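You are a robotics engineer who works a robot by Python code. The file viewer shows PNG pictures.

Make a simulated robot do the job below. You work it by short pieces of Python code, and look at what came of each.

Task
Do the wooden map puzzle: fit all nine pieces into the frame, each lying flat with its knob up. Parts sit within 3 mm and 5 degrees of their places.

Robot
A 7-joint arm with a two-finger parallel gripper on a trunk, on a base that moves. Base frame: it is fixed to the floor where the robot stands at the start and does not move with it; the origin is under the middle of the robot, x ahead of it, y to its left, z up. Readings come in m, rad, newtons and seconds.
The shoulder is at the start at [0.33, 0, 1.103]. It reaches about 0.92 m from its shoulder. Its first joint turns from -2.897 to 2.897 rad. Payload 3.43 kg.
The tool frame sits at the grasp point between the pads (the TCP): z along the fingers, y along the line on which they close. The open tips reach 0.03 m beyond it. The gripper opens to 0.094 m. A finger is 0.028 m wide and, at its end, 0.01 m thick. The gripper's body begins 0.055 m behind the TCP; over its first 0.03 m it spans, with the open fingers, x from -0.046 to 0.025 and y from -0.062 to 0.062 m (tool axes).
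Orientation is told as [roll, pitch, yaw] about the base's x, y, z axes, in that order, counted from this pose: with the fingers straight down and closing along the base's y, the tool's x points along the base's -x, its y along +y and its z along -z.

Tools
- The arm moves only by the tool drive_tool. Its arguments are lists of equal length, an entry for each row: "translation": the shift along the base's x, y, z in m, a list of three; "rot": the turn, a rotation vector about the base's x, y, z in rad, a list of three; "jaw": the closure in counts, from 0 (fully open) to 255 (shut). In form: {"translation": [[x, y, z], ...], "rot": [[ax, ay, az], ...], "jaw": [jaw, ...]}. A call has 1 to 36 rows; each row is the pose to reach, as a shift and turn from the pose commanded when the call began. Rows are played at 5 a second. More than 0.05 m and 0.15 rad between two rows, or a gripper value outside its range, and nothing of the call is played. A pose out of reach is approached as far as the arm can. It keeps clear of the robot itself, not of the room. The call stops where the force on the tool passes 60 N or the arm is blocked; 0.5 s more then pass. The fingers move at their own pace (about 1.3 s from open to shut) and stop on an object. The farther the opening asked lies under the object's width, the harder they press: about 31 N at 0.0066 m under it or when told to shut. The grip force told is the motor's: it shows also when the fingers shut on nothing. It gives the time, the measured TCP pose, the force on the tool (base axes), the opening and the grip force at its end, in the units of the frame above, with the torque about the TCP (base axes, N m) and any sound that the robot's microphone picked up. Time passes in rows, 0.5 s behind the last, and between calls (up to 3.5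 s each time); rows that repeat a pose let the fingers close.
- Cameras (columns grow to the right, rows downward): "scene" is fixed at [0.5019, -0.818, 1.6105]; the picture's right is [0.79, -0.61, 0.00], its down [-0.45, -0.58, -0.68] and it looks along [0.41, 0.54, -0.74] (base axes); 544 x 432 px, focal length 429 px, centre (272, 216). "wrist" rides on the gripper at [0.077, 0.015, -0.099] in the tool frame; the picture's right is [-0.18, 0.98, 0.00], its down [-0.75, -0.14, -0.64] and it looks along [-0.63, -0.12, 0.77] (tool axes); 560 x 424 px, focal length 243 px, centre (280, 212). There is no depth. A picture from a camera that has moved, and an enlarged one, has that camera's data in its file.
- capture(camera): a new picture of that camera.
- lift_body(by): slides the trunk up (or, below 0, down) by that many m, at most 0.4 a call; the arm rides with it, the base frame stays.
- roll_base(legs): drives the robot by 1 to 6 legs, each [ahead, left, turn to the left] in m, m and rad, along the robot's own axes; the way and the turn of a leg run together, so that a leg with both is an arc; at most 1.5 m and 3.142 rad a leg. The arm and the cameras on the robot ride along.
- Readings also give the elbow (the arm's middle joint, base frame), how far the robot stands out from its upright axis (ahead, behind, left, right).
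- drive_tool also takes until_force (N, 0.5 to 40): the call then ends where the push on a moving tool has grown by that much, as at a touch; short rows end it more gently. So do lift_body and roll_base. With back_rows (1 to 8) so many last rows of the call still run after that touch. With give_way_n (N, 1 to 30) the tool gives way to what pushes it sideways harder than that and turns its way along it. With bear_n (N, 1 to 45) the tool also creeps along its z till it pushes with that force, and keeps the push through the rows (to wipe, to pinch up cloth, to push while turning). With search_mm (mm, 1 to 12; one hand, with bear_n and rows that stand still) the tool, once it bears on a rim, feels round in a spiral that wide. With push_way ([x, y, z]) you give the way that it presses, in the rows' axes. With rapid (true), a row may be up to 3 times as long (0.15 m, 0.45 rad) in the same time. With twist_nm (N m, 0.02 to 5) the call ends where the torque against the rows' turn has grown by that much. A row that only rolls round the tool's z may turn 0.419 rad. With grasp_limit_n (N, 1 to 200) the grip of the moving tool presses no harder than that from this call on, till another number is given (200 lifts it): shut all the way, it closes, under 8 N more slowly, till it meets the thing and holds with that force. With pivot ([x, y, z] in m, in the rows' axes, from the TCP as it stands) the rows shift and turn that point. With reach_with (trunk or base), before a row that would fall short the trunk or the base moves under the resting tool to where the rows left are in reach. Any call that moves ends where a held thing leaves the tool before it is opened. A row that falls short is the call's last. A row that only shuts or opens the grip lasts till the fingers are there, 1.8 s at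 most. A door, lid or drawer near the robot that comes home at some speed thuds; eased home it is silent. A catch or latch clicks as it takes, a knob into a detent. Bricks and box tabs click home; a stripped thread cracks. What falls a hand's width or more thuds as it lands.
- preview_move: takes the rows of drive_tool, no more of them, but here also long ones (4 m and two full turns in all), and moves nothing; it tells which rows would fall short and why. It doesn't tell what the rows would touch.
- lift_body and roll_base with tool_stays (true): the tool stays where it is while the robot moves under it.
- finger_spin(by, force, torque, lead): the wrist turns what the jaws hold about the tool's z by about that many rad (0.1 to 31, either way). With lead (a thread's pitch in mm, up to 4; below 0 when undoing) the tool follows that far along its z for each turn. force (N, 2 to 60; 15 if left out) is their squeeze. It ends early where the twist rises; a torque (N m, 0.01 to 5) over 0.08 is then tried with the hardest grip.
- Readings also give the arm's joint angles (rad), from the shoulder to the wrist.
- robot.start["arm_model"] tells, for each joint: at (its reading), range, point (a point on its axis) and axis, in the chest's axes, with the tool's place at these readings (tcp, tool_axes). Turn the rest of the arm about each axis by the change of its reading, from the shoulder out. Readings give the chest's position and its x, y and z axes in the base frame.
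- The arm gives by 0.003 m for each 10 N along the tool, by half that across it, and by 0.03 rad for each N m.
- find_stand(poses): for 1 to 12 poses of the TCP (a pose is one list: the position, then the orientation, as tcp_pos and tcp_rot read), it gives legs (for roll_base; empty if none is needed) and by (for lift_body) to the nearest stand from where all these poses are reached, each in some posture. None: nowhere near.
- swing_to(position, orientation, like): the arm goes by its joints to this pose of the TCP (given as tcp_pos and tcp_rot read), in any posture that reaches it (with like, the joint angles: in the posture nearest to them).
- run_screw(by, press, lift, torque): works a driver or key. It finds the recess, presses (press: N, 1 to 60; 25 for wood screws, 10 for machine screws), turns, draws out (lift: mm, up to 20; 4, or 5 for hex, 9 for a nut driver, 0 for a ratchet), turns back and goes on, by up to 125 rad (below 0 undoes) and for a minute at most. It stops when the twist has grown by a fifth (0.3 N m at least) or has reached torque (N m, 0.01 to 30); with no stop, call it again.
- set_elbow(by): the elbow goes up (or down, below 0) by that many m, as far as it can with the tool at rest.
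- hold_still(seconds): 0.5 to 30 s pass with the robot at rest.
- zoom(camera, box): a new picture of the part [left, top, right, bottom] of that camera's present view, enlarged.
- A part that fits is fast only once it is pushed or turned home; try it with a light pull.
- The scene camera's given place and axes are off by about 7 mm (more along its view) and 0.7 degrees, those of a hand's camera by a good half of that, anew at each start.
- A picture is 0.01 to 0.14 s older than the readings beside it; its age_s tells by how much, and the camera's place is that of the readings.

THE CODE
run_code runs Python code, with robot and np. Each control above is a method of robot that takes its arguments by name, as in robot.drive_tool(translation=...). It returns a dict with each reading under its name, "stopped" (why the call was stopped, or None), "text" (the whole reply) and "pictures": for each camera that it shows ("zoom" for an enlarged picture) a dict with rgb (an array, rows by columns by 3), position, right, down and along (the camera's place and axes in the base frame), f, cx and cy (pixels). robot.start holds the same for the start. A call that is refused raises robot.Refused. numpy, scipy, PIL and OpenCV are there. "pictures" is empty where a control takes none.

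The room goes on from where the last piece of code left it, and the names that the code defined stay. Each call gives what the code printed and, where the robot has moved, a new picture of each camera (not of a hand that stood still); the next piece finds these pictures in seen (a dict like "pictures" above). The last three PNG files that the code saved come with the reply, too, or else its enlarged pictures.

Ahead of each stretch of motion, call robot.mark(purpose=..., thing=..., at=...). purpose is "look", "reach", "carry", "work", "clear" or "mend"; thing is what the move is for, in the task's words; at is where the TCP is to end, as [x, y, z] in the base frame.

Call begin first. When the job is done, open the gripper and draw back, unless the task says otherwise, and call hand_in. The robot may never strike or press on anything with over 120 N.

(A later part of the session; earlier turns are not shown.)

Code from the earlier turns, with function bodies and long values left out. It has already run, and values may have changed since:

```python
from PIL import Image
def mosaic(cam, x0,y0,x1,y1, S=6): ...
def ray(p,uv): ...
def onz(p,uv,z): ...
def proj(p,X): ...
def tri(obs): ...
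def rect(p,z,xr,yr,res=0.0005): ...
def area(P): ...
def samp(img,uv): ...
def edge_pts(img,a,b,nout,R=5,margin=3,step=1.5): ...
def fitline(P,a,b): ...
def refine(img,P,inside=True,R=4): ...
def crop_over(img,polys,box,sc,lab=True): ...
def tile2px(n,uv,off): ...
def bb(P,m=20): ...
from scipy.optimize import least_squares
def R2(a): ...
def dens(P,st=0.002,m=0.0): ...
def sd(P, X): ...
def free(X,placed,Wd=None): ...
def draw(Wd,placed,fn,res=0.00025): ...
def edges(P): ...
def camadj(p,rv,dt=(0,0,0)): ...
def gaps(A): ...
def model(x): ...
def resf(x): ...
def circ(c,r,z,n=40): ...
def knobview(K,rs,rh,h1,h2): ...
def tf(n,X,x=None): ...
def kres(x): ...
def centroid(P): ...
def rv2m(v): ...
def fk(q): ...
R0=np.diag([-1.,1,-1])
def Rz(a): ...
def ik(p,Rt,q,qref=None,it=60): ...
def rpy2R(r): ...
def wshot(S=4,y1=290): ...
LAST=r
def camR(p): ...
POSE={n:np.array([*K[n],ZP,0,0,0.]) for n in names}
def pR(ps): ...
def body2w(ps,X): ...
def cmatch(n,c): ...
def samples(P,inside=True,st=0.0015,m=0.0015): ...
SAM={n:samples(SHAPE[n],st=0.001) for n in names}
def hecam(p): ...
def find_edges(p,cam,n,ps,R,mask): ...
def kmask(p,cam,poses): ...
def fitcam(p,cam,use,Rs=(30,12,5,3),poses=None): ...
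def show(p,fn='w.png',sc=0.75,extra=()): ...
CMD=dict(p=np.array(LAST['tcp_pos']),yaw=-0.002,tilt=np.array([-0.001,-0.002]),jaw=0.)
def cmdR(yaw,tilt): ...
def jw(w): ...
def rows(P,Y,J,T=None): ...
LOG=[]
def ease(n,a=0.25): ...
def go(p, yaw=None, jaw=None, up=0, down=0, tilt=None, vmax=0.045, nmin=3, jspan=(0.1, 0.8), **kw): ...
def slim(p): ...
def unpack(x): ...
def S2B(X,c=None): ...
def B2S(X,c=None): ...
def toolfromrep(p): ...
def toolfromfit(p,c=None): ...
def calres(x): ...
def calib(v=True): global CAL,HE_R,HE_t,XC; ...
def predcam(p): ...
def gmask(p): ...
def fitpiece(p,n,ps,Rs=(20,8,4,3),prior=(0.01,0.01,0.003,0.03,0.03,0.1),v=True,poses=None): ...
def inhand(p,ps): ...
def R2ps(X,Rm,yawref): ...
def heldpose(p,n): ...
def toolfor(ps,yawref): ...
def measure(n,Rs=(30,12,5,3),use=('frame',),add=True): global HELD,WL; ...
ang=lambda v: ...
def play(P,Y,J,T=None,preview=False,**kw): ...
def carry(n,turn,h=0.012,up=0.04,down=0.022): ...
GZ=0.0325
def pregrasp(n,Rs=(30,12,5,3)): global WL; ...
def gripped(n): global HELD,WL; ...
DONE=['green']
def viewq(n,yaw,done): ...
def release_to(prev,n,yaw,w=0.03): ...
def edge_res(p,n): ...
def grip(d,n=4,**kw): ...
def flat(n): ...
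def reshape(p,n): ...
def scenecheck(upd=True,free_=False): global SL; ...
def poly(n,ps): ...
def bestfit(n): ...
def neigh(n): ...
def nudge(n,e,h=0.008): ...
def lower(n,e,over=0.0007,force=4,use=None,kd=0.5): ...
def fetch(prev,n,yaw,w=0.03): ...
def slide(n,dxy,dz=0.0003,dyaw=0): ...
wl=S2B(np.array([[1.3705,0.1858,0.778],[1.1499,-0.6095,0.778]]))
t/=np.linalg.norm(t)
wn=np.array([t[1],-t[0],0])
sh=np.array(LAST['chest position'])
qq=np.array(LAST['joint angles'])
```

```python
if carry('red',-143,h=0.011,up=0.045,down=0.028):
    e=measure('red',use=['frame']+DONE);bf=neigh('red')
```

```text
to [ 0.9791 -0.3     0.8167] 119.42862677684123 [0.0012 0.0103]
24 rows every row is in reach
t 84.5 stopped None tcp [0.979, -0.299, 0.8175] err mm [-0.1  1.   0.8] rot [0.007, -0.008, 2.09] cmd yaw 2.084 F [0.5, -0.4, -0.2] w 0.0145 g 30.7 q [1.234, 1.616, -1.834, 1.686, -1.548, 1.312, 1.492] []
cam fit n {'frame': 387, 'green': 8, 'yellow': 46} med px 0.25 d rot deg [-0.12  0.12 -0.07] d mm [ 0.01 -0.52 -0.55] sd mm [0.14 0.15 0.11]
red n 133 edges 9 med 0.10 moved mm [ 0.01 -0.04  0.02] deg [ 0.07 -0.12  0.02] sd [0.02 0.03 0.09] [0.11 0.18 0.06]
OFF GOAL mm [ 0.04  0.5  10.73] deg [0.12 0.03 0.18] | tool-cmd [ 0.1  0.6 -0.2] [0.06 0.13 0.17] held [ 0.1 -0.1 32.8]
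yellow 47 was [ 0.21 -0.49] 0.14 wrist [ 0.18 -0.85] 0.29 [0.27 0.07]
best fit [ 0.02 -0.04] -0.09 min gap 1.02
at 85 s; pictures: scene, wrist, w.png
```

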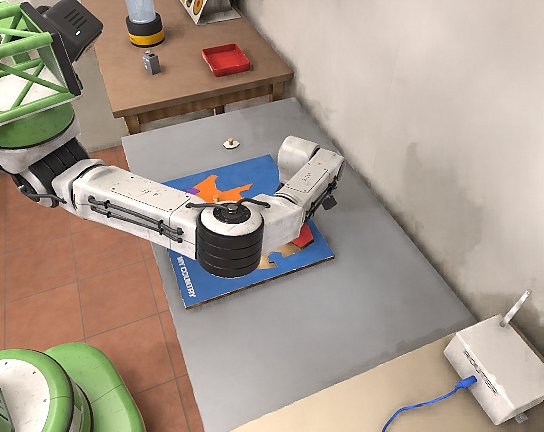

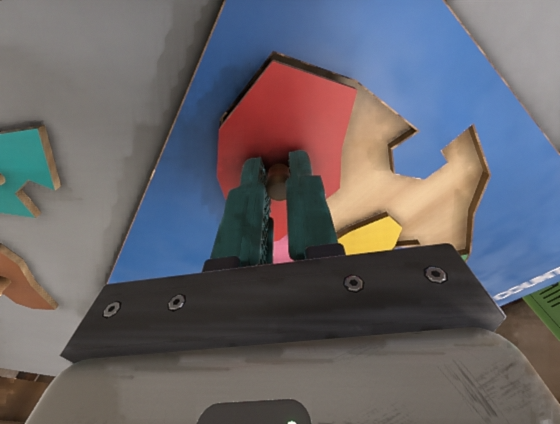

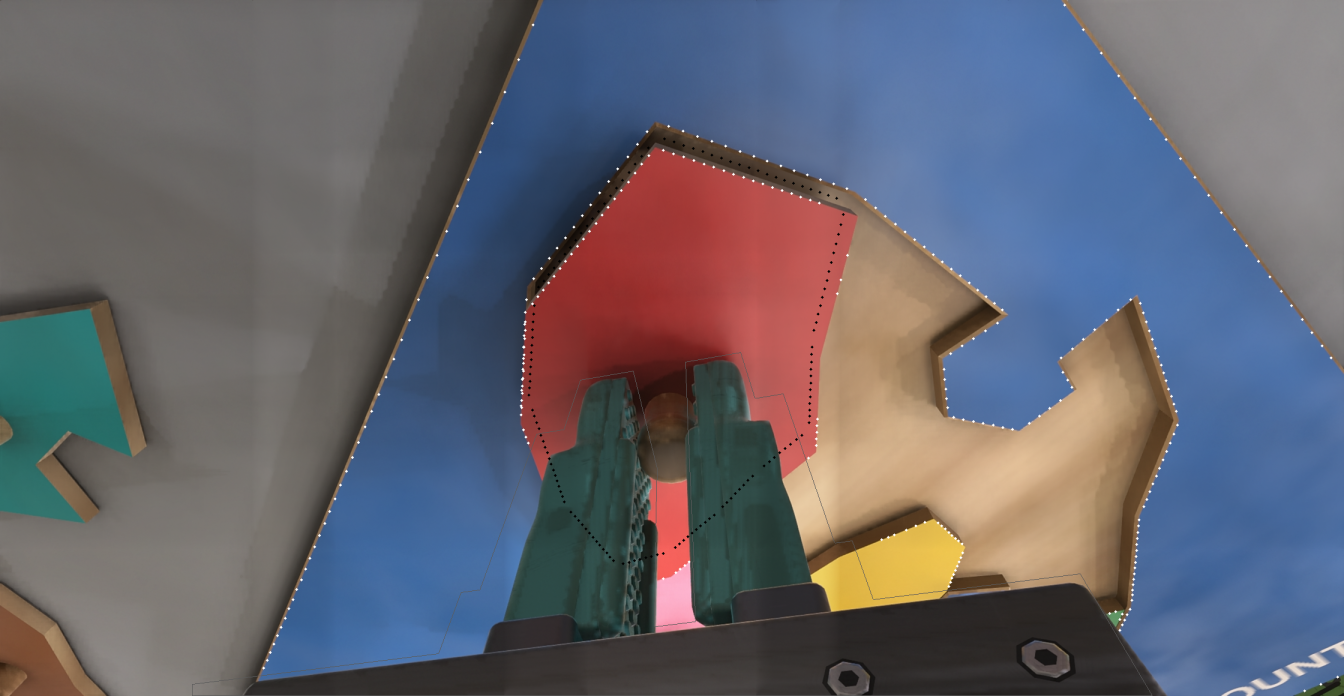

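```python
e2=e.copy();e2[:2]=[-0.0002,0.0002];e2[3:]*=0.5
e=lower('red',e2,kd=0)
```

```text
t 86.9 stopped stopped in row 7: the force on the tool changed by as much as was asked; the commanded pose now lies on the row's line, as far along as the tool got tcp [0.9799, -0.2994, 0.8055] err mm [0.6 0.8 0.7] rot [0.011, -0.008, 2.082] cmd yaw 2.083 F [-1.2, 0.4, 0.3] w 0.0145 g 31.1 q [1.227, 1.6, -1.85, 1.674, -1.564, 1.3, 1.499] []
cam fit n {'frame': 374, 'green': 11, 'yellow': 33, 'pink': 10} med px 0.25 d rot deg [-0.06 -0.08 -0.09] d mm [-1.12 -0.35  0.57] sd mm [0.15 0.17 0.11]
red n 162 edges 9 med 0.08 moved mm [ 0.02 -0.03  0.09] deg [-0.02  0.03 -0.01] sd [0.02 0.02 0.08] [0.09 0.18 0.05]
OFF GOAL mm [ 0.57 -0.26  0.21] deg [ 0.07  0.04 -0.31] | tool-cmd [0.4 0.1 0.8] [ 0.09  0.13 -0.22] held [ 0.2 -0.1 32.7]
at 87 s; pictures: scene, wrist, w.png
```

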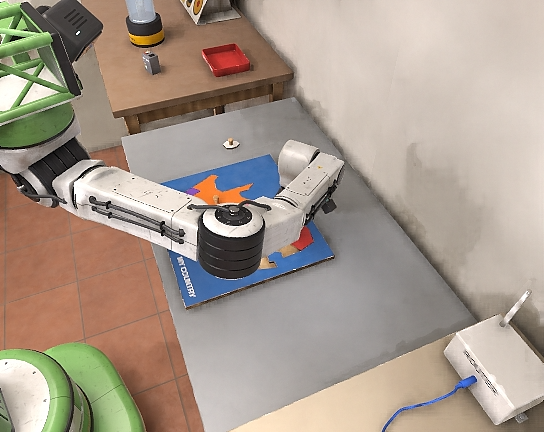

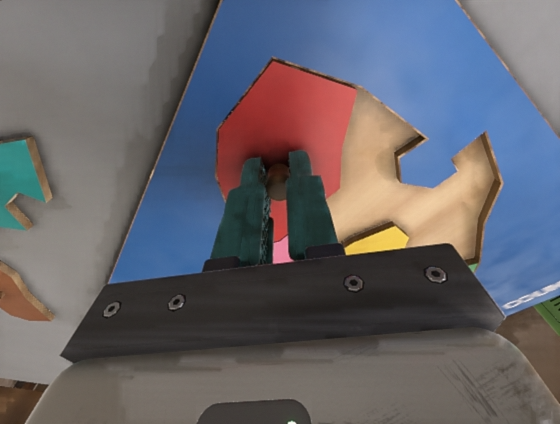

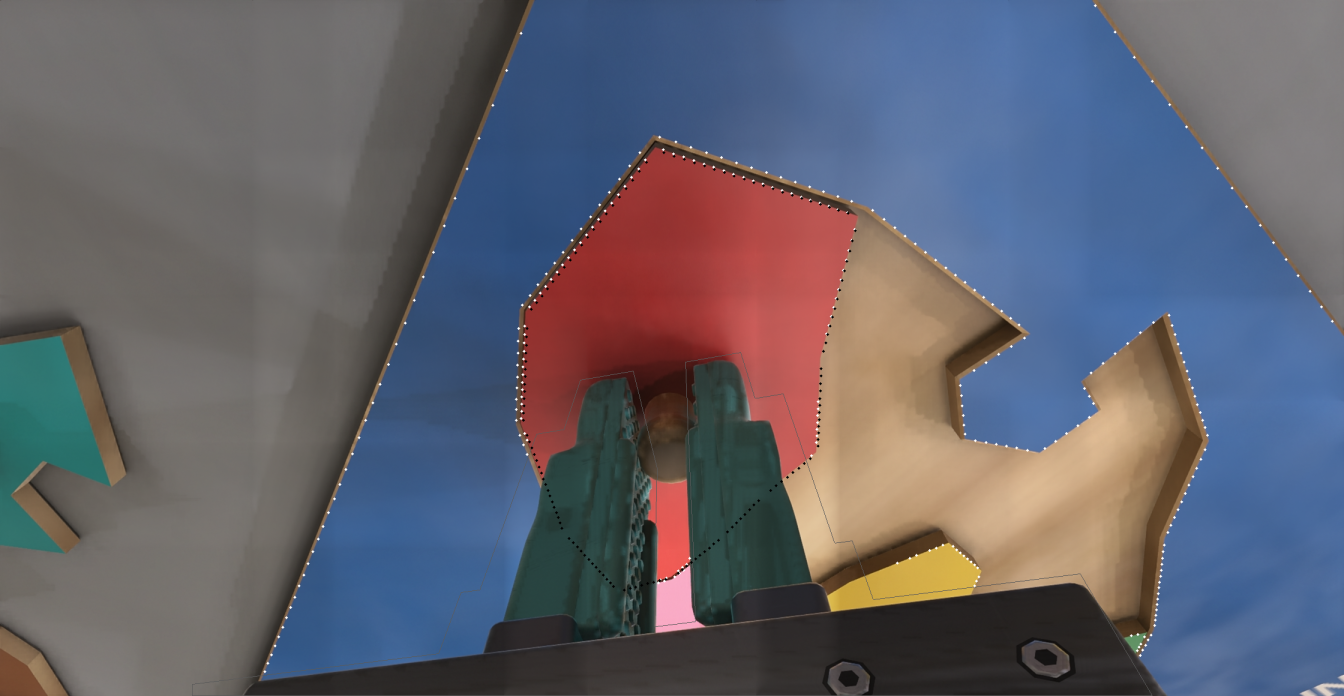

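```python
flat('red')
print([(y,viewq('brown',y,DONE)) for y in(90,108,125)])
d=release_to('red','brown',85)
scenecheck()
```

```text
[(90, [(206, 0.043, 0.048), (965, 0.019, 0.006)]), (108, [(180, 0.032, 0.036), (920, 0.016, 0.005)]), (125, [(165, 0.031, 0.034), (1157, 0.015, 0.005)])]
t 87.7 stopped None tcp [0.9795, -0.2995, 0.8046] err mm [ 0.2  0.7 -0.9] rot [0.011, -0.008, 2.082] cmd yaw 2.083 F [0.0, -0.5, 0.6] w 0.0294 g 0.0 q [1.229, 1.6, -1.85, 1.677, -1.564, 1.3, 1.503] ['mean force: [0.06, -0.13, 0.72]']
14 rows every row is in reach
t 91.6 stopped None tcp [1.1957, -0.0831, 0.8316] err mm [-0.1  1.9  0.6] rot [0.001, 0.005, 1.483] cmd yaw 1.484 F [0.3, 0.2, 0.3] w 0.0294 g 0.0 q [0.396, 1.56, -1.803, 0.799, -1.421, 1.4, 2.047] []
cam fit n {'brown': 180, 'frame': 86} med px 0.18 d rot deg [-0.24  0.09  0.19] d mm [-0.23  1.01  1.04] sd mm [0.21 0.16 0.09]
to go mm [ -0.1  -1.2 -33. ] tool tilt [-0.55  0.17]
cam fit n {'frame': 1425} med px 0.11 d rot deg [-0.   -0.01  0.  ] d mm [-0.15  0.01 -0.1 ] sd mm [0.33 0.2  0.3 ]
frame shift px 0.09
green 380 was [ 0.1  -0.02] -0.11 scene [0.12 0.08 0.  ] [ 0.    0.   -0.14]
orange 605 was [ 0.48 -0.52] -0.01 scene [-0.13 -0.48  0.33] [ 0.   -0.    0.03]
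purple 409 was [ 0.37 -0.11] 0.2 scene [ 0.28 -0.02  0.  ] [ 0.   -0.    0.07]
yellow 230 was [ 0.21 -0.49] 0.14 scene [ 0.27 -0.38  0.  ] [ 0.   -0.    0.09]
pink 293 was [0.73 0.72] -0.07 scene [1.22 0.42 0.  ] [ 0.   -0.   -0.03]
red 286 was [ 0.57 -0.26] -0.31 scene [0.14 0.39 0.  ] [ 0.  -0.  -0.3]
at 92 s; pictures: scene, wrist, w.png
```

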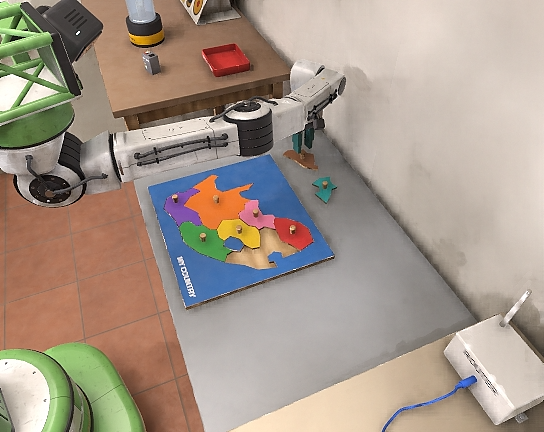

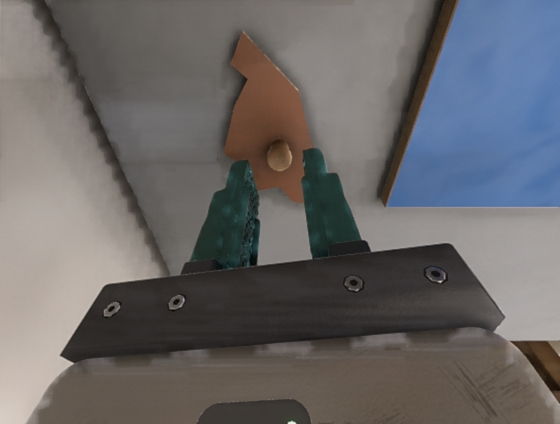

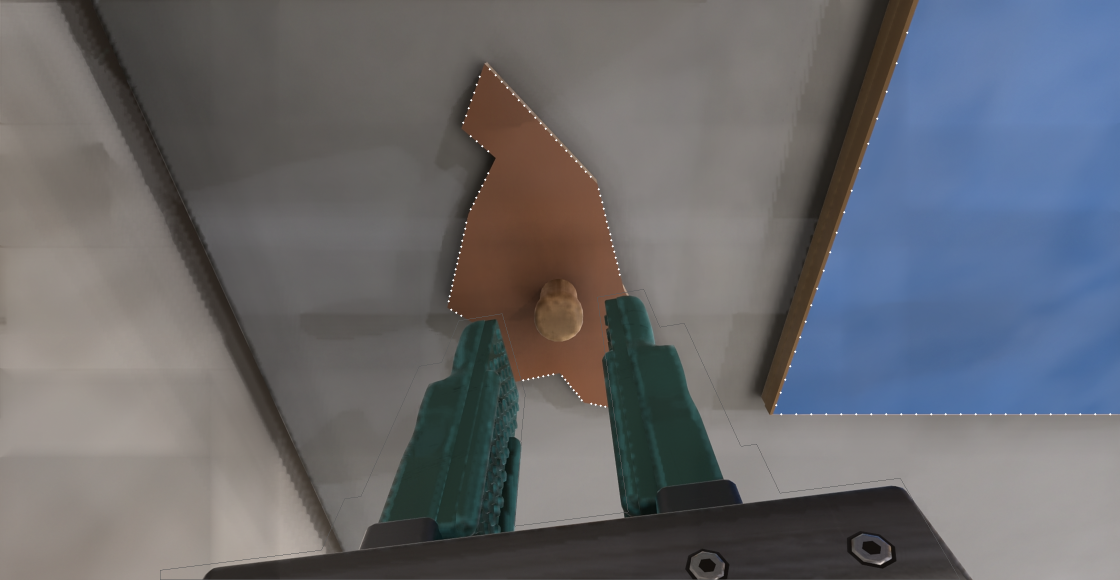

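```python
def fitpiece(p,n,ps,Rs=(20,8,4,3),prior=(0.01,0.01,0.003,0.03,0.03,0.1),v=True,poses=None):
    cam=p['cam'];ps0=ps.copy();poses=poses or POSE;prior=np.array(prior);fr=prior>2e-5
    def full(y): x=ps0.copy();x[fr]+=y;return x
    y=np.zeros(fr.sum())
    for R in Rs:
        mask=kmask(p,cam,{**poses,n:ps});X,U,N,I=find_edges(p,cam,n,ps,R,mask)
        if len(X)<12:
            if v: print(n,'few edges',len(X))
            return None,None
        f=lambda y:np.concatenate([((proj(cam,body2w(full(y),X))-U)*N).sum(1),y/prior[fr]*0.5])
        r=least_squares(f,y,loss='cauchy',f_scale=R/6,x_scale=0.001);y=r.x;ps=full(y)
    sd_=np.zeros(6);sd_[fr]=np.sqrt(np.diag(np.linalg.inv(r.jac.T@r.jac)))
    p['obs'][n]=(X,U,N,I);p['poses'][n]=ps.copy()
    if v: print(n,'n',len(X),'edges',len(set(I)),'med %.2f'%np.median(np.abs(r.fun)),'moved mm',((ps-ps0)[:3]*1000).round(2),'deg',np.degrees((ps-ps0)[3:]).round(2),'sd',(sd_[:3]*1000).round(2),np.degrees(sd_[3:]).round(2))
    return ps,sd_
for n in DONE: flat(n)
scenecheck()
reshape(WL,'brown');d[2]=S2B(POSE['brown'][:3])[2]+GZ+0.0008-CMD['p'][2];d[:2]*=0.7
grip(d);gripped('brown')
assert 0.013<LAST['width']<0.016
if carry('brown',28,h=0.011,up=0.048,down=0.033):
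    e=measure('brown',use=['frame']+DONE);bf=bestfit('brown')
```

```text
cam fit n {'frame': 1425} med px 0.11 d rot deg [-0.   -0.01  0.  ] d mm [-0.12  0.01 -0.12] sd mm [0.34 0.2  0.3 ]
frame shift px 0.1
green 380 was [0.12 0.08] -0.14 scene [0.12 0.08 0.  ] [ 0.    0.   -0.14]
orange 608 was [-0.13 -0.48] 0.03 scene [ 0.01 -0.18  0.  ] [0.   0.   0.02]
purple 409 was [ 0.28 -0.02] 0.07 scene [ 0.29 -0.03  0.  ] [0.   0.   0.07]
yellow 234 was [ 0.27 -0.38] 0.09 scene [ 0.27 -0.37  0.  ] [0.   0.   0.09]
pink 293 was [1.22 0.42] -0.03 scene [1.22 0.42 0.  ] [ 0.    0.   -0.03]
red 286 was [0.14 0.39] -0.3 scene [0.14 0.39 0.  ] [ 0.   0.  -0.3]
brown vertex shifts mm [0.   0.06 0.16 0.13 0.01 0.03 0.07 0.03 0.17 0.11 0.24 0.1  0.08]
t 93.4 stopped None tcp [1.1944, -0.0849, 0.801] err mm [-1.3  1.2  1.2] rot [-0.006, -0.009, 1.486] cmd yaw 1.484 F [0.1, 0.2, 0.3] w 0.0144 g 30.9 q [0.398, 1.511, -1.813, 0.785, -1.433, 1.353, 2.033] []
cam fit n {'brown': 140} med px 0.09 d rot deg [-0.21  0.11  0.05] d mm [-1.09  2.69  1.17] sd mm [0.67 0.45 0.4 ]
held mm [ 0.1 -0.3 34.7] tilt [-0.27 -0.1 ]
to [ 0.8453 -0.2978  0.8185] 113.19655217213466 [ 0.005  -0.0004]
19 rows every row is in reach
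t 97.6 stopped None tcp [0.8452, -0.2966, 0.8194] err mm [-0.1  1.2  0.9] rot [-0.001, -0.007, 1.973] cmd yaw 1.976 F [0.5, 0.0, -0.5] w 0.0144 g 30.9 q [1.534, 1.681, -1.88, 2.114, -1.63, 1.246, 1.738] []
cam fit n {'frame': 370, 'green': 17, 'orange': 2, 'yellow': 82, 'pink': 231, 'red': 171} med px 0.30 d rot deg [-0.02 -0.08 -0.06] d mm [0.06 0.13 0.73] sd mm [0.06 0.07 0.07]
brown n 109 edges 8 med 0.09 moved mm [-0.03 -0.09  0.19] deg [-0.56  0.33 -0.04] sd [0.03 0.05 0.18] [0.33 0.5  0.07]
OFF GOAL mm [-0.02  0.11 12.66] deg [-0.47  0.28 -0.34] | tool-cmd [-0.   0.1  1.5] [ 0.1  -0.05 -0.29] held [ 0.2 -0.3 34.5]
best fit [0.03 0.06] -0.11 min gap 1.01
at 98 s; pictures: scene, wrist, w.png
```

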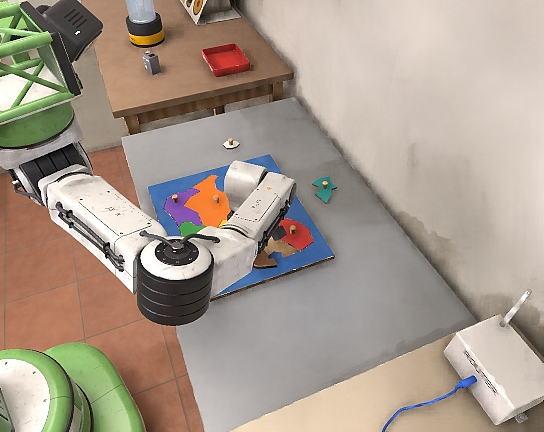

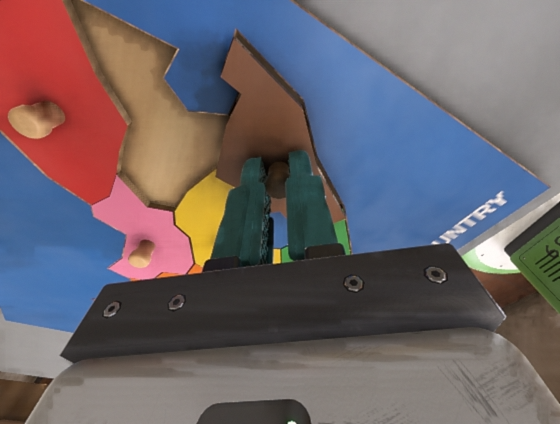

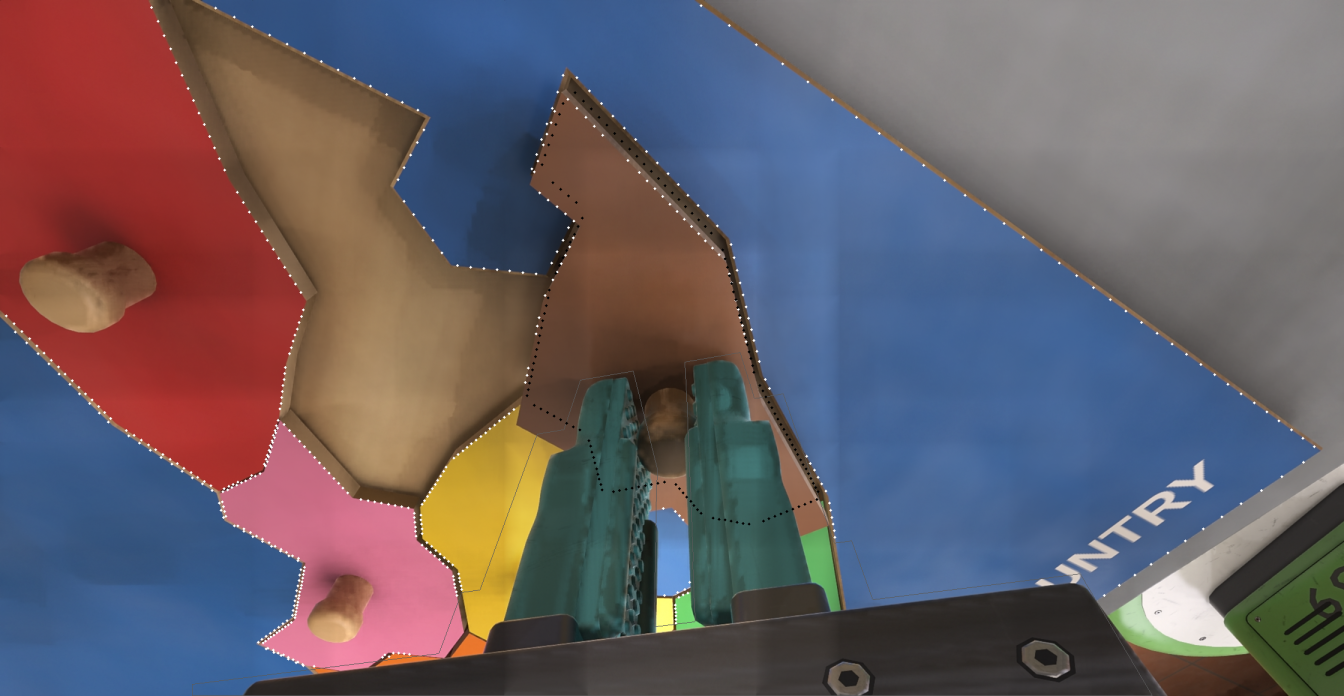

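```python
e2=e.copy();e2[:2]=0;e2[3:5]=0;e2[5]*=0.4
e=lower('brown',e2,kd=0)
```

```text
t 99.2 stopped None tcp [0.8453, -0.2993, 0.8072] err mm [ 0.  -1.5  0.8] rot [-0.001, -0.007, 1.981] cmd yaw 1.978 F [-0.2, -0.8, -0.2] w 0.0144 g 31.1 q [1.529, 1.662, -1.904, 2.103, -1.656, 1.236, 1.731] []
cam fit n {'frame': 342, 'yellow': 84, 'pink': 204, 'red': 152} med px 0.37 d rot deg [-0.19 -0.2  -0.05] d mm [-0.93 -0.52 -1.07] sd mm [0.06 0.08 0.08]
brown n 106 edges 8 med 0.10 moved mm [-0.01 -0.02  0.16] deg [0.27 0.05 0.01] sd [0.03 0.04 0.17] [0.34 0.69 0.08]
OFF GOAL mm [ 0.05 -0.81  0.58] deg [-0.3   0.35  0.16] | tool-cmd [ 0.  -0.7  1.1] [-0.   -0.03  0.06] held [ 0.2 -0.2 34.4]
at 99 s; pictures: scene, wrist, w.png
```

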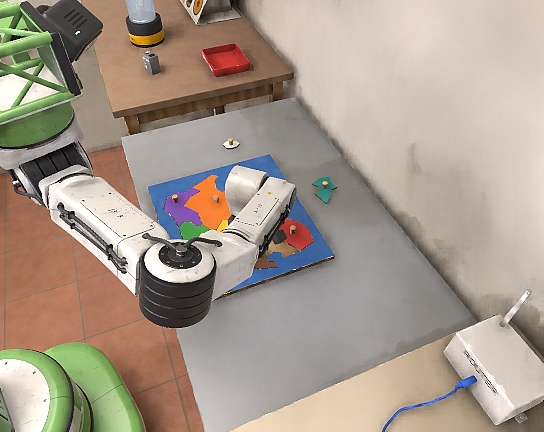

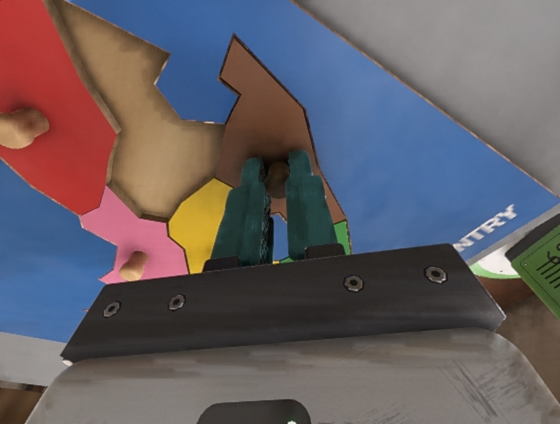

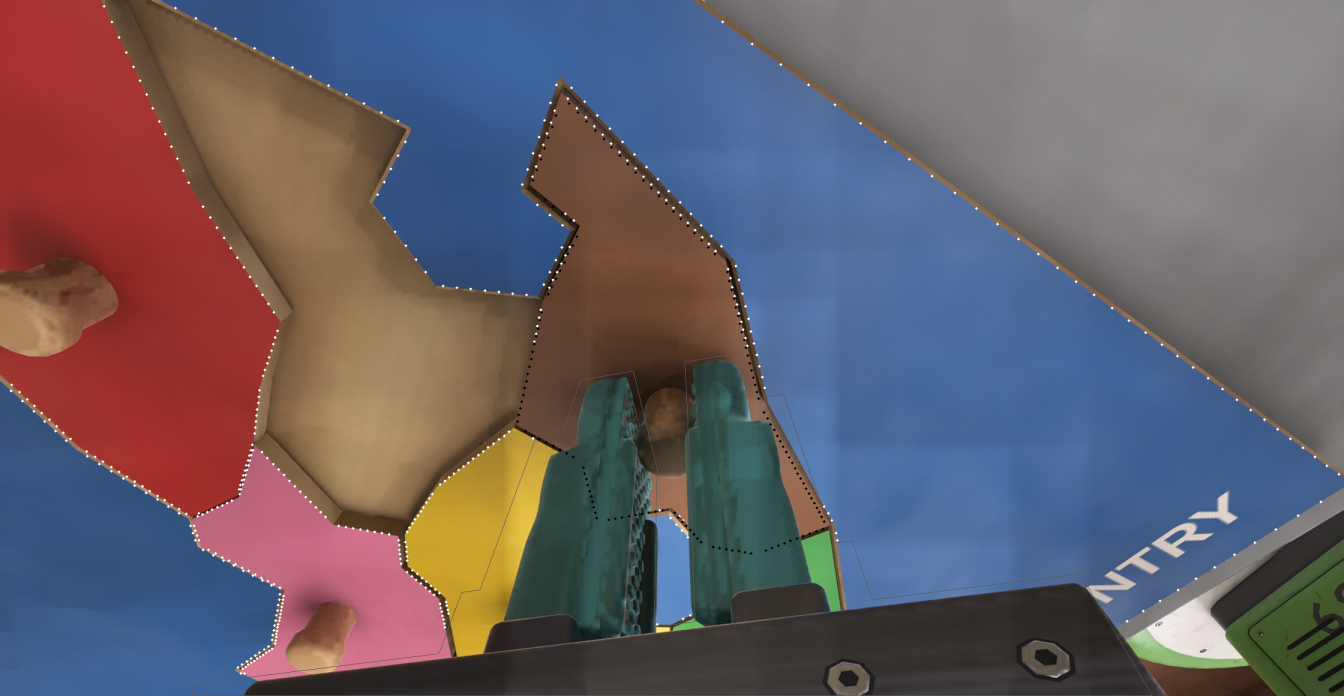

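```python
flat('brown')
print([(y,viewq('teal',y,DONE)) for y in(140,157,170)])
d=release_to('brown','teal',88)
scenecheck()
```

```text
[(140, [(126, 0.051, 0.052), (1179, 0.014, 0.006)]), (157, [(145, 0.043, 0.054), (1385, 0.015, 0.005)]), (170, [(152, 0.042, 0.066), (1156, 0.016, 0.005)])]
t 100.0 stopped None tcp [0.8455, -0.2993, 0.8069] err mm [ 0.2 -1.5  0.5] rot [-0.001, -0.007, 1.981] cmd yaw 1.978 F [0.4, -0.1, 0.1] w 0.0295 g 0.1 q [1.527, 1.662, -1.904, 2.101, -1.658, 1.236, 1.731] ['mean force: [-0.17, 0.23, -0.21]']
15 rows every row is in reach
t 103.4 stopped None tcp [1.1594, -0.2228, 0.8327] err mm [-0.6  1.2  1.8] rot [0.0, 0.003, 1.541] cmd yaw 1.536 F [0.3, -0.5, -0.1] w 0.0295 g 0.0 q [0.705, 1.587, -1.826, 0.993, -1.421, 1.368, 1.871] []
cam fit n {'orange': 239, 'pink': 48, 'teal': 194, 'frame': 238} med px 0.51 d rot deg [-0.1   0.14  0.09] d mm [-0.17  1.17 -0.72] sd mm [0.12 0.13 0.12]
to go mm [ -0.4  -1.1 -32.6] tool tilt [-0.3   0.17]
cam fit n {'frame': 1079} med px 0.11 d rot deg [ 0.01 -0.04  0.  ] d mm [-0.47 -0.12 -0.5 ] sd mm [0.43 0.33 0.4 ]
frame shift px 0.24
green 380 was [0.12 0.08] -0.14 scene [0.1  0.04 0.  ] [ 0.    0.   -0.14]
orange 418 was [ 0.01 -0.18] 0.02 scene [-0.03 -0.2   0.  ] [0.   0.   0.04]
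purple 402 was [ 0.29 -0.03] 0.07 scene [ 0.27 -0.06  0.  ] [0.   0.   0.08]
yellow 244 was [ 0.27 -0.37] 0.09 scene [ 0.25 -0.39  0.  ] [0.   0.   0.09]
pink 291 was [1.22 0.42] -0.03 scene [1.2  0.43 0.  ] [ 0.    0.   -0.03]
red 286 was [0.14 0.39] -0.3 scene [0.13 0.41 0.  ] [ 0.    0.   -0.32]
brown 176 was [ 0.05 -0.81] 0.16 scene [ 0.35 -0.97  0.  ] [0.   0.   0.33]
at 103 s; pictures: scene, wrist, w.png
```

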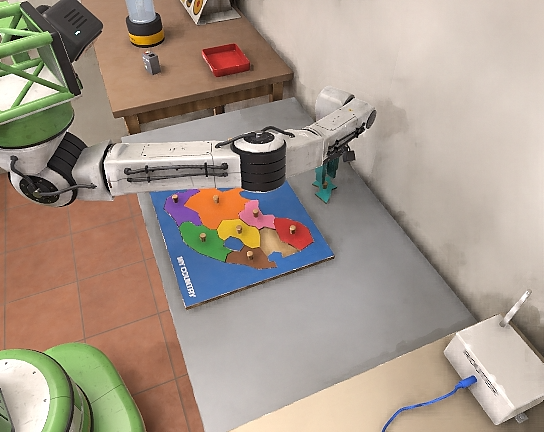

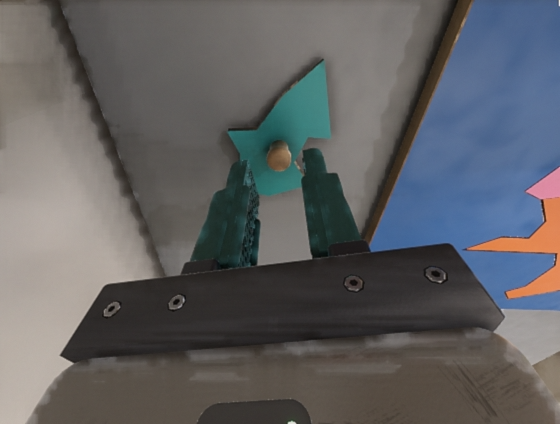

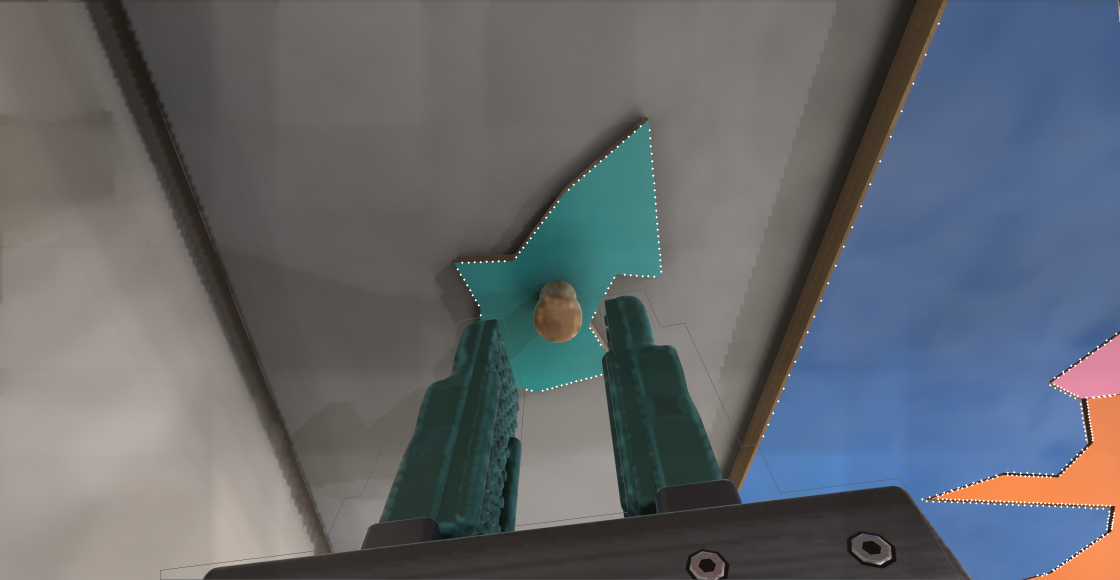

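```python
fitpiece(WL,'teal',POSE['teal'],(5,3),prior=(0.01,0.01,1e-6,1e-5,1e-5,0.1))
reshape(WL,'teal');d[2]=S2B(POSE['teal'][:3])[2]+GZ-CMD['p'][2];d[:2]*=0.7
grip(d);gripped('teal')
assert 0.013<LAST['width']<0.016
if carry('teal',77,h=0.0105,up=0.048,down=0.033):
    e=measure('teal',use=['frame']+DONE);bf=bestfit('teal')
```

```text
teal n 195 edges 11 med 0.18 moved mm [-0.07 -0.01  0.  ] deg [0.   0.   0.14] sd [0.03 0.03 0.  ] [0.   0.   0.05]
teal vertex shifts mm [0.04 0.13 0.09 0.   0.02 0.24 0.24 0.04 0.14 0.06 0.21 0.23 0.03]
t 105.5 stopped None tcp [1.1589, -0.2231, 0.7999] err mm [-0.7  1.8  0.9] rot [-0.004, 0.0, 1.539] cmd yaw 1.536 F [0.2, -0.3, -0.4] w 0.0147 g 30.7 q [0.702, 1.539, -1.843, 0.977, -1.442, 1.321, 1.864] []
cam fit n {'teal': 150} med px 0.08 d rot deg [-0.06  0.01 -0.08] d mm [ 1.68  0.31 -0.94] sd mm [0.48 0.27 0.23]
held mm [ 0.8  0.5 33.2] tilt [-0.08 -0.19]
to [ 0.9177 -0.3096  0.8166] 165.4082267743818 [ 0.0036 -0.0002]
17 rows every row is in reach
t 109.2 stopped None tcp [0.9165, -0.3099, 0.8167] err mm [-1.2 -0.3  0.1] rot [-0.004, -0.003, 2.885] cmd yaw 2.887 F [0.0, -0.2, -0.2] w 0.0147 g 30.6 q [1.395, 1.641, -1.848, 1.881, -1.583, 1.285, 0.733] []
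cam fit n {'frame': 335, 'orange': 242, 'yellow': 79, 'pink': 308, 'red': 193, 'brown': 2} med px 0.41 d rot deg [ 0.11 -0.15 -0.07] d mm [-0.82 -0.47 -0.05] sd mm [0.07 0.04 0.05]
teal n 150 edges 7 med 0.08 moved mm [-0.06 -0.02 -0.07] deg [-0.08  0.    0.02] sd [0.04 0.02 0.08] [0.2  0.12 0.07]
OFF GOAL mm [-0.65 -0.53 11.24] deg [ 0.07  0.13 -0.08] | tool-cmd [-0.5 -0.6  0.8] [ 0.15  0.14 -0.1 ] held [ 0.8  0.5 33.4]
best fit [ 0.19 -0.09] 0.02 min gap 0.84
at 109 s; pictures: scene, wrist, w.png
```

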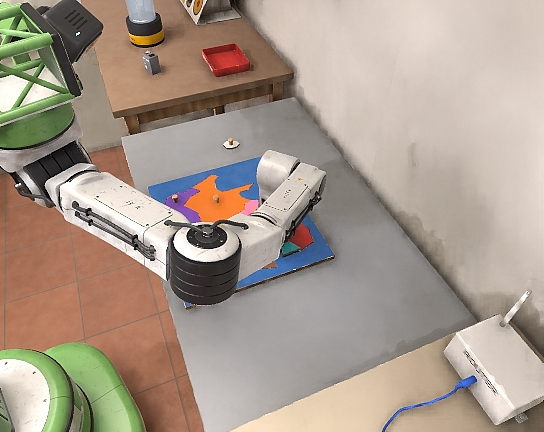

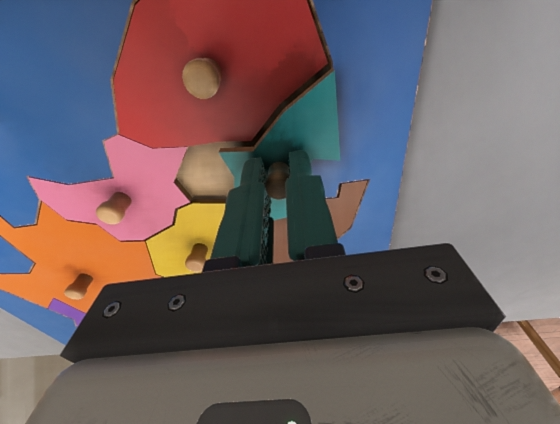

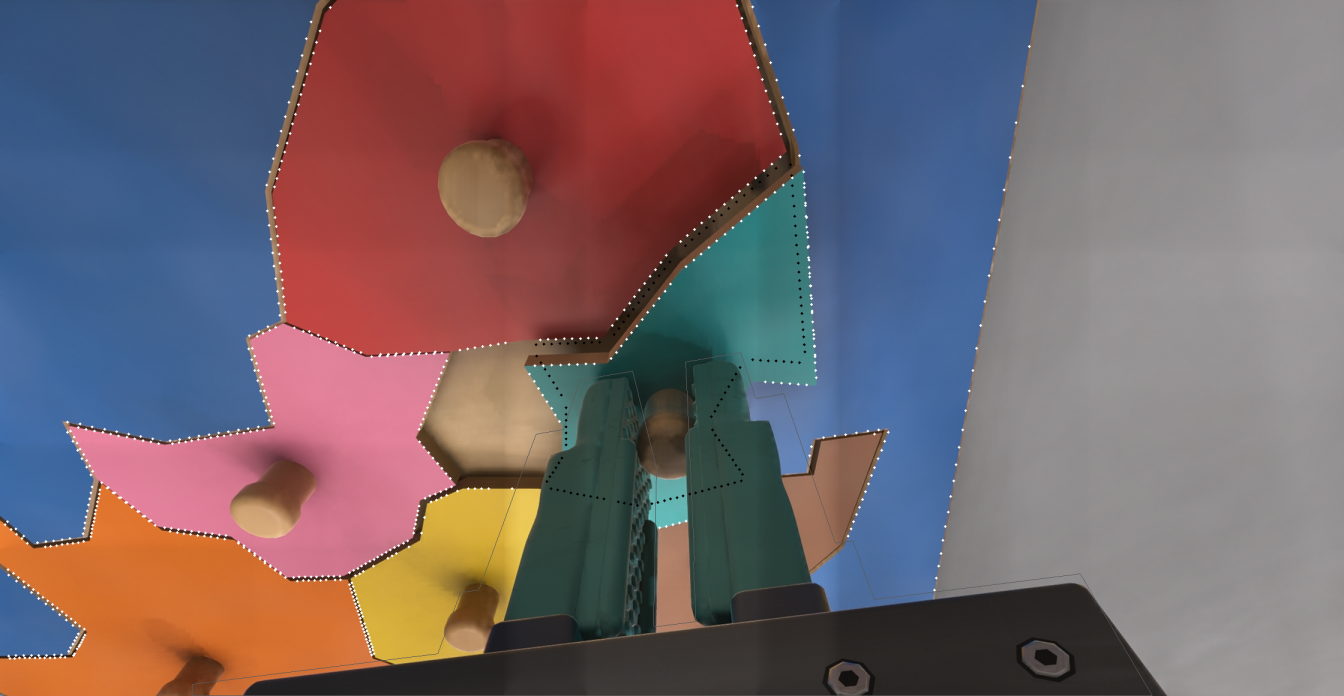

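```python
e2=e.copy();e2[:2]=[-0.00045,-0.00015];e2[3:]=0
e=lower('teal',e2,kd=0,over=0.0009)
```

```text
t 110.9 stopped None tcp [0.9167, -0.3086, 0.8061] err mm [-1.5  0.9  1.1] rot [-0.004, -0.003, 2.885] cmd yaw 2.887 F [-0.2, -0.2, 0.1] w 0.0147 g 30.9 q [1.388, 1.623, -1.866, 1.873, -1.604, 1.272, 0.737] []
cam fit n {'frame': 322, 'orange': 198, 'yellow': 70, 'pink': 300, 'red': 187, 'brown': 2} med px 0.44 d rot deg [ 0.06 -0.05  0.1 ] d mm [-0.99 -0.78 -0.14] sd mm [0.07 0.05 0.04]
teal n 150 edges 7 med 0.08 moved mm [ 0.05 -0.    0.11] deg [-0.1   0.3   0.03] sd [0.04 0.02 0.08] [0.19 0.11 0.07]
OFF GOAL mm [0.03 0.13 0.09] deg [-0.07  0.43 -0.06] | tool-cmd [-0.3 -0.   0.9] [ 0.11  0.14 -0.1 ] held [ 0.8  0.5 33.2]
at 111 s; pictures: scene, wrist, w.png
```

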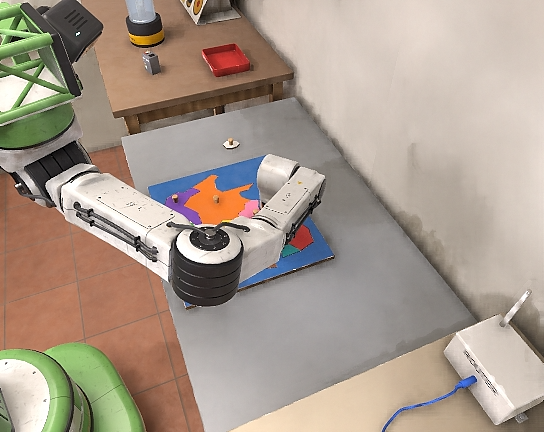

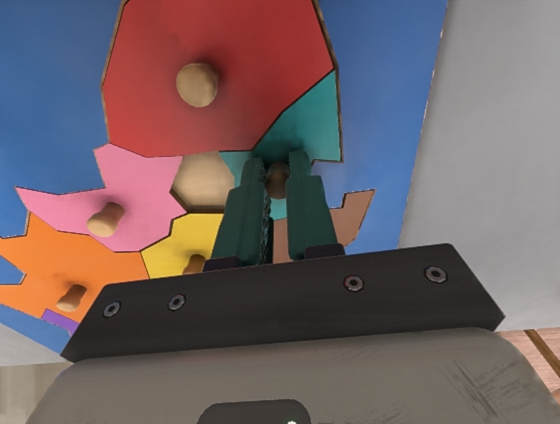

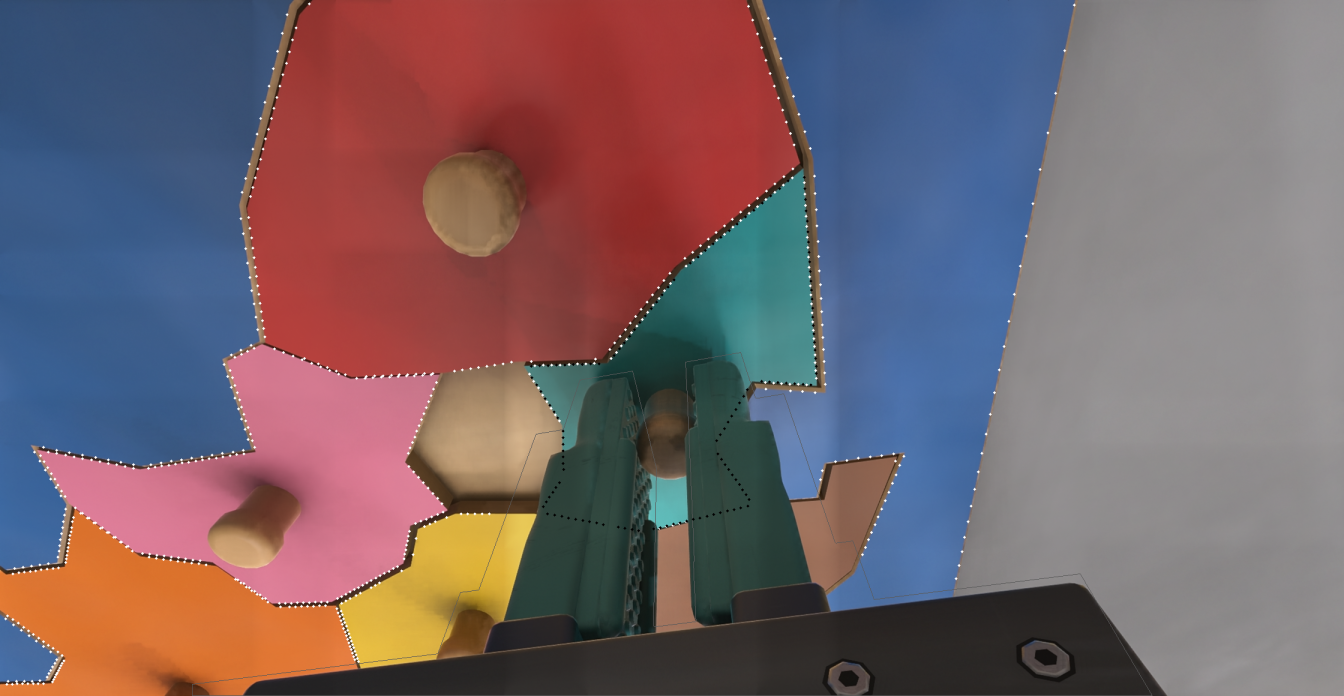

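```python
flat('teal')
print([(y,viewq('white',y,DONE)) for y in(105,123,143,165)])
d=release_to('teal','white',148)
scenecheck()
```

```text
[(105, [(42, 0.555, 0.707), (1437, 0.012, 0.005)]), (123, [(41, 0.423, 0.237), (1526, 0.011, 0.004)]), (143, [(44, 0.471, 0.532), (1546, 0.011, 0.005)]), (165, [(41, 0.345, 0.843), (1675, 0.011, 0.004)])]
t 111.7 stopped None tcp [0.917, -0.3088, 0.8063] err mm [-1.2  0.7  1.3] rot [-0.004, -0.003, 2.885] cmd yaw 2.887 F [-0.1, 0.2, 0.1] w 0.0295 g 0.1 q [1.386, 1.625, -1.866, 1.873, -1.602, 1.272, 0.737] ['mean force: [-0.03, -0.19, -0.07]']
17 rows every row is in reach
t 115.4 stopped None tcp [1.0623, 0.1041, 0.8314] err mm [-0.9  0.2  0.5] rot [0.003, -0.001, 2.584] cmd yaw 2.583 F [0.5, 0.5, -0.1] w 0.0295 g 0.0 q [0.267, 1.571, -1.773, 1.29, -1.513, 1.381, 1.574] []
cam fit n {'orange': 188, 'purple': 162, 'white': 85, 'frame': 225} med px 0.39 d rot deg [ 0.17 -0.1   0.05] d mm [ 0.21 -0.46  1.22] sd mm [0.08 0.18 0.08]
to go mm [ -1.2   0.2 -33. ] tool tilt [-0.01  0.11]
cam fit n {'frame': 1426} med px 0.12 d rot deg [ 0.   -0.01  0.  ] d mm [-0.15 -0.02 -0.16] sd mm [0.34 0.2  0.3 ]
frame shift px 0.1
green 380 was [0.1  0.04] -0.14 scene [0.12 0.06 0.  ] [ 0.    0.   -0.13]
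orange 610 was [-0.03 -0.2 ] 0.04 scene [ 0.01 -0.18  0.  ] [0.   0.   0.02]
purple 409 was [ 0.27 -0.06] 0.08 scene [ 0.28 -0.03  0.  ] [0.   0.   0.07]
yellow 242 was [ 0.25 -0.39] 0.09 scene [ 0.27 -0.4   0.  ] [0.   0.   0.09]
pink 291 was [1.2  0.43] -0.03 scene [1.21 0.41 0.  ] [ 0.    0.   -0.03]
red 284 was [0.13 0.41] -0.32 scene [0.1  0.37 0.  ] [ 0.    0.   -0.37]
brown 217 was [ 0.35 -0.97] 0.33 scene [ 0.37 -0.95  0.  ] [0.   0.   0.32]
teal 251 was [0.03 0.13] -0.06 scene [-0.09  0.06  0.  ] [ 0.    0.   -0.01]
at 115 s; pictures: scene, wrist, w.png
```

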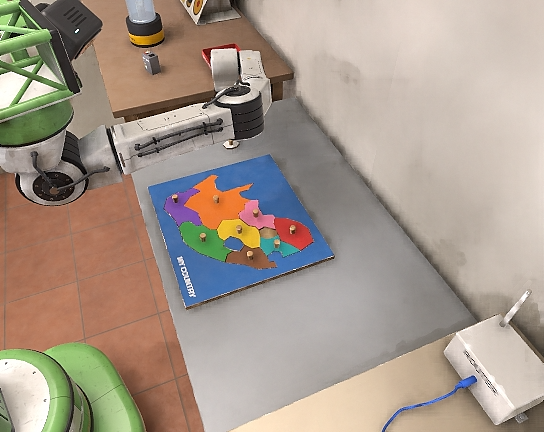

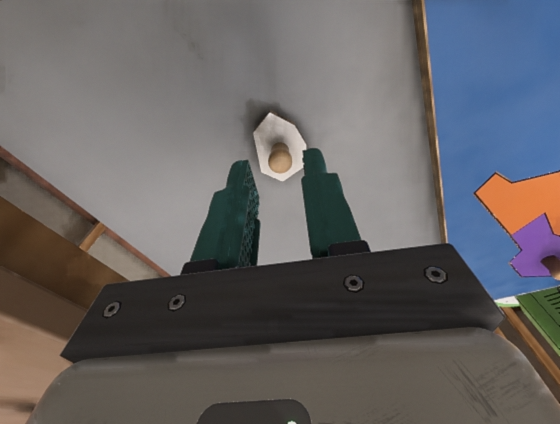

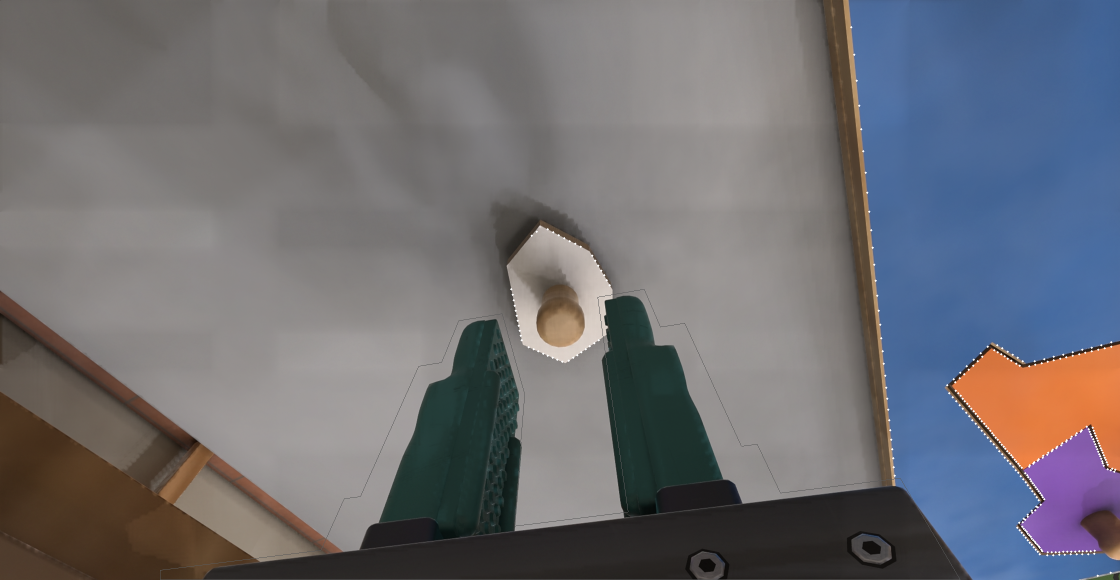

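```python
FL=(0.01,0.01,1e-6,1e-5,1e-5,0.1)
fitpiece(WL,'white',POSE['white'],(5,3),prior=FL);reshape(WL,'white')
fitpiece(WL,'white',WL['poses']['white'],(5,3),prior=FL);reshape(WL,'white');POSE['white']=WL['poses']['white']
bf=bestfit('white');WW=WL
d[2]=S2B(POSE['white'][:3])[2]+GZ-CMD['p'][2];d[:2]*=0.7
grip(d)
p=WL=wshot();fitcam(p,predcam(p),['frame']+DONE)
ps,_=fitpiece(p,'white',POSE['white'],(10,5,3),prior=FL)
Image.fromarray(crop_over(p['rgb'],[proj(p['cam'],body2w(ps if ps is not None else POSE['white'],SAM['white'][0]))],[960,500,1300,900],2.5,False)).save('a.png')
```

```text
white n 85 edges 6 med 0.14 moved mm [-0.06  0.01  0.  ] deg [ 0.    0.   -0.31] sd [0.06 0.04 0.  ] [0.   0.   0.27]
white vertex shifts mm [0.09 0.34 0.07 0.28 0.22 0.05 0.07]
white n 84 edges 6 med 0.07 moved mm [0.02 0.   0.  ] deg [0.   0.   0.05] sd [0.05 0.03 0.  ] [0.  0.  0.2]
white vertex shifts mm [0.01 0.02 0.05 0.02 0.09 0.01 0.01]
best fit [0.39 0.31] -0.96 min gap 0.9
t 117.3 stopped None tcp [1.0616, 0.1044, 0.8002] err mm [-0.7  0.4  1.5] rot [-0.005, -0.001, 2.583] cmd yaw 2.583 F [-0.1, -0.4, 0.0] w 0.0142 g 31.0 q [0.265, 1.525, -1.801, 1.283, -1.548, 1.333, 1.576] []
cam fit n {'frame': 160, 'orange': 112, 'purple': 49} med px 0.29 d rot deg [-0.13  0.17 -0.05] d mm [-0.23 -0.62  0.24] sd mm [0.37 0.35 0.78]
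white few edges 0
at 117 s; pictures: scene, wrist, a.png
```

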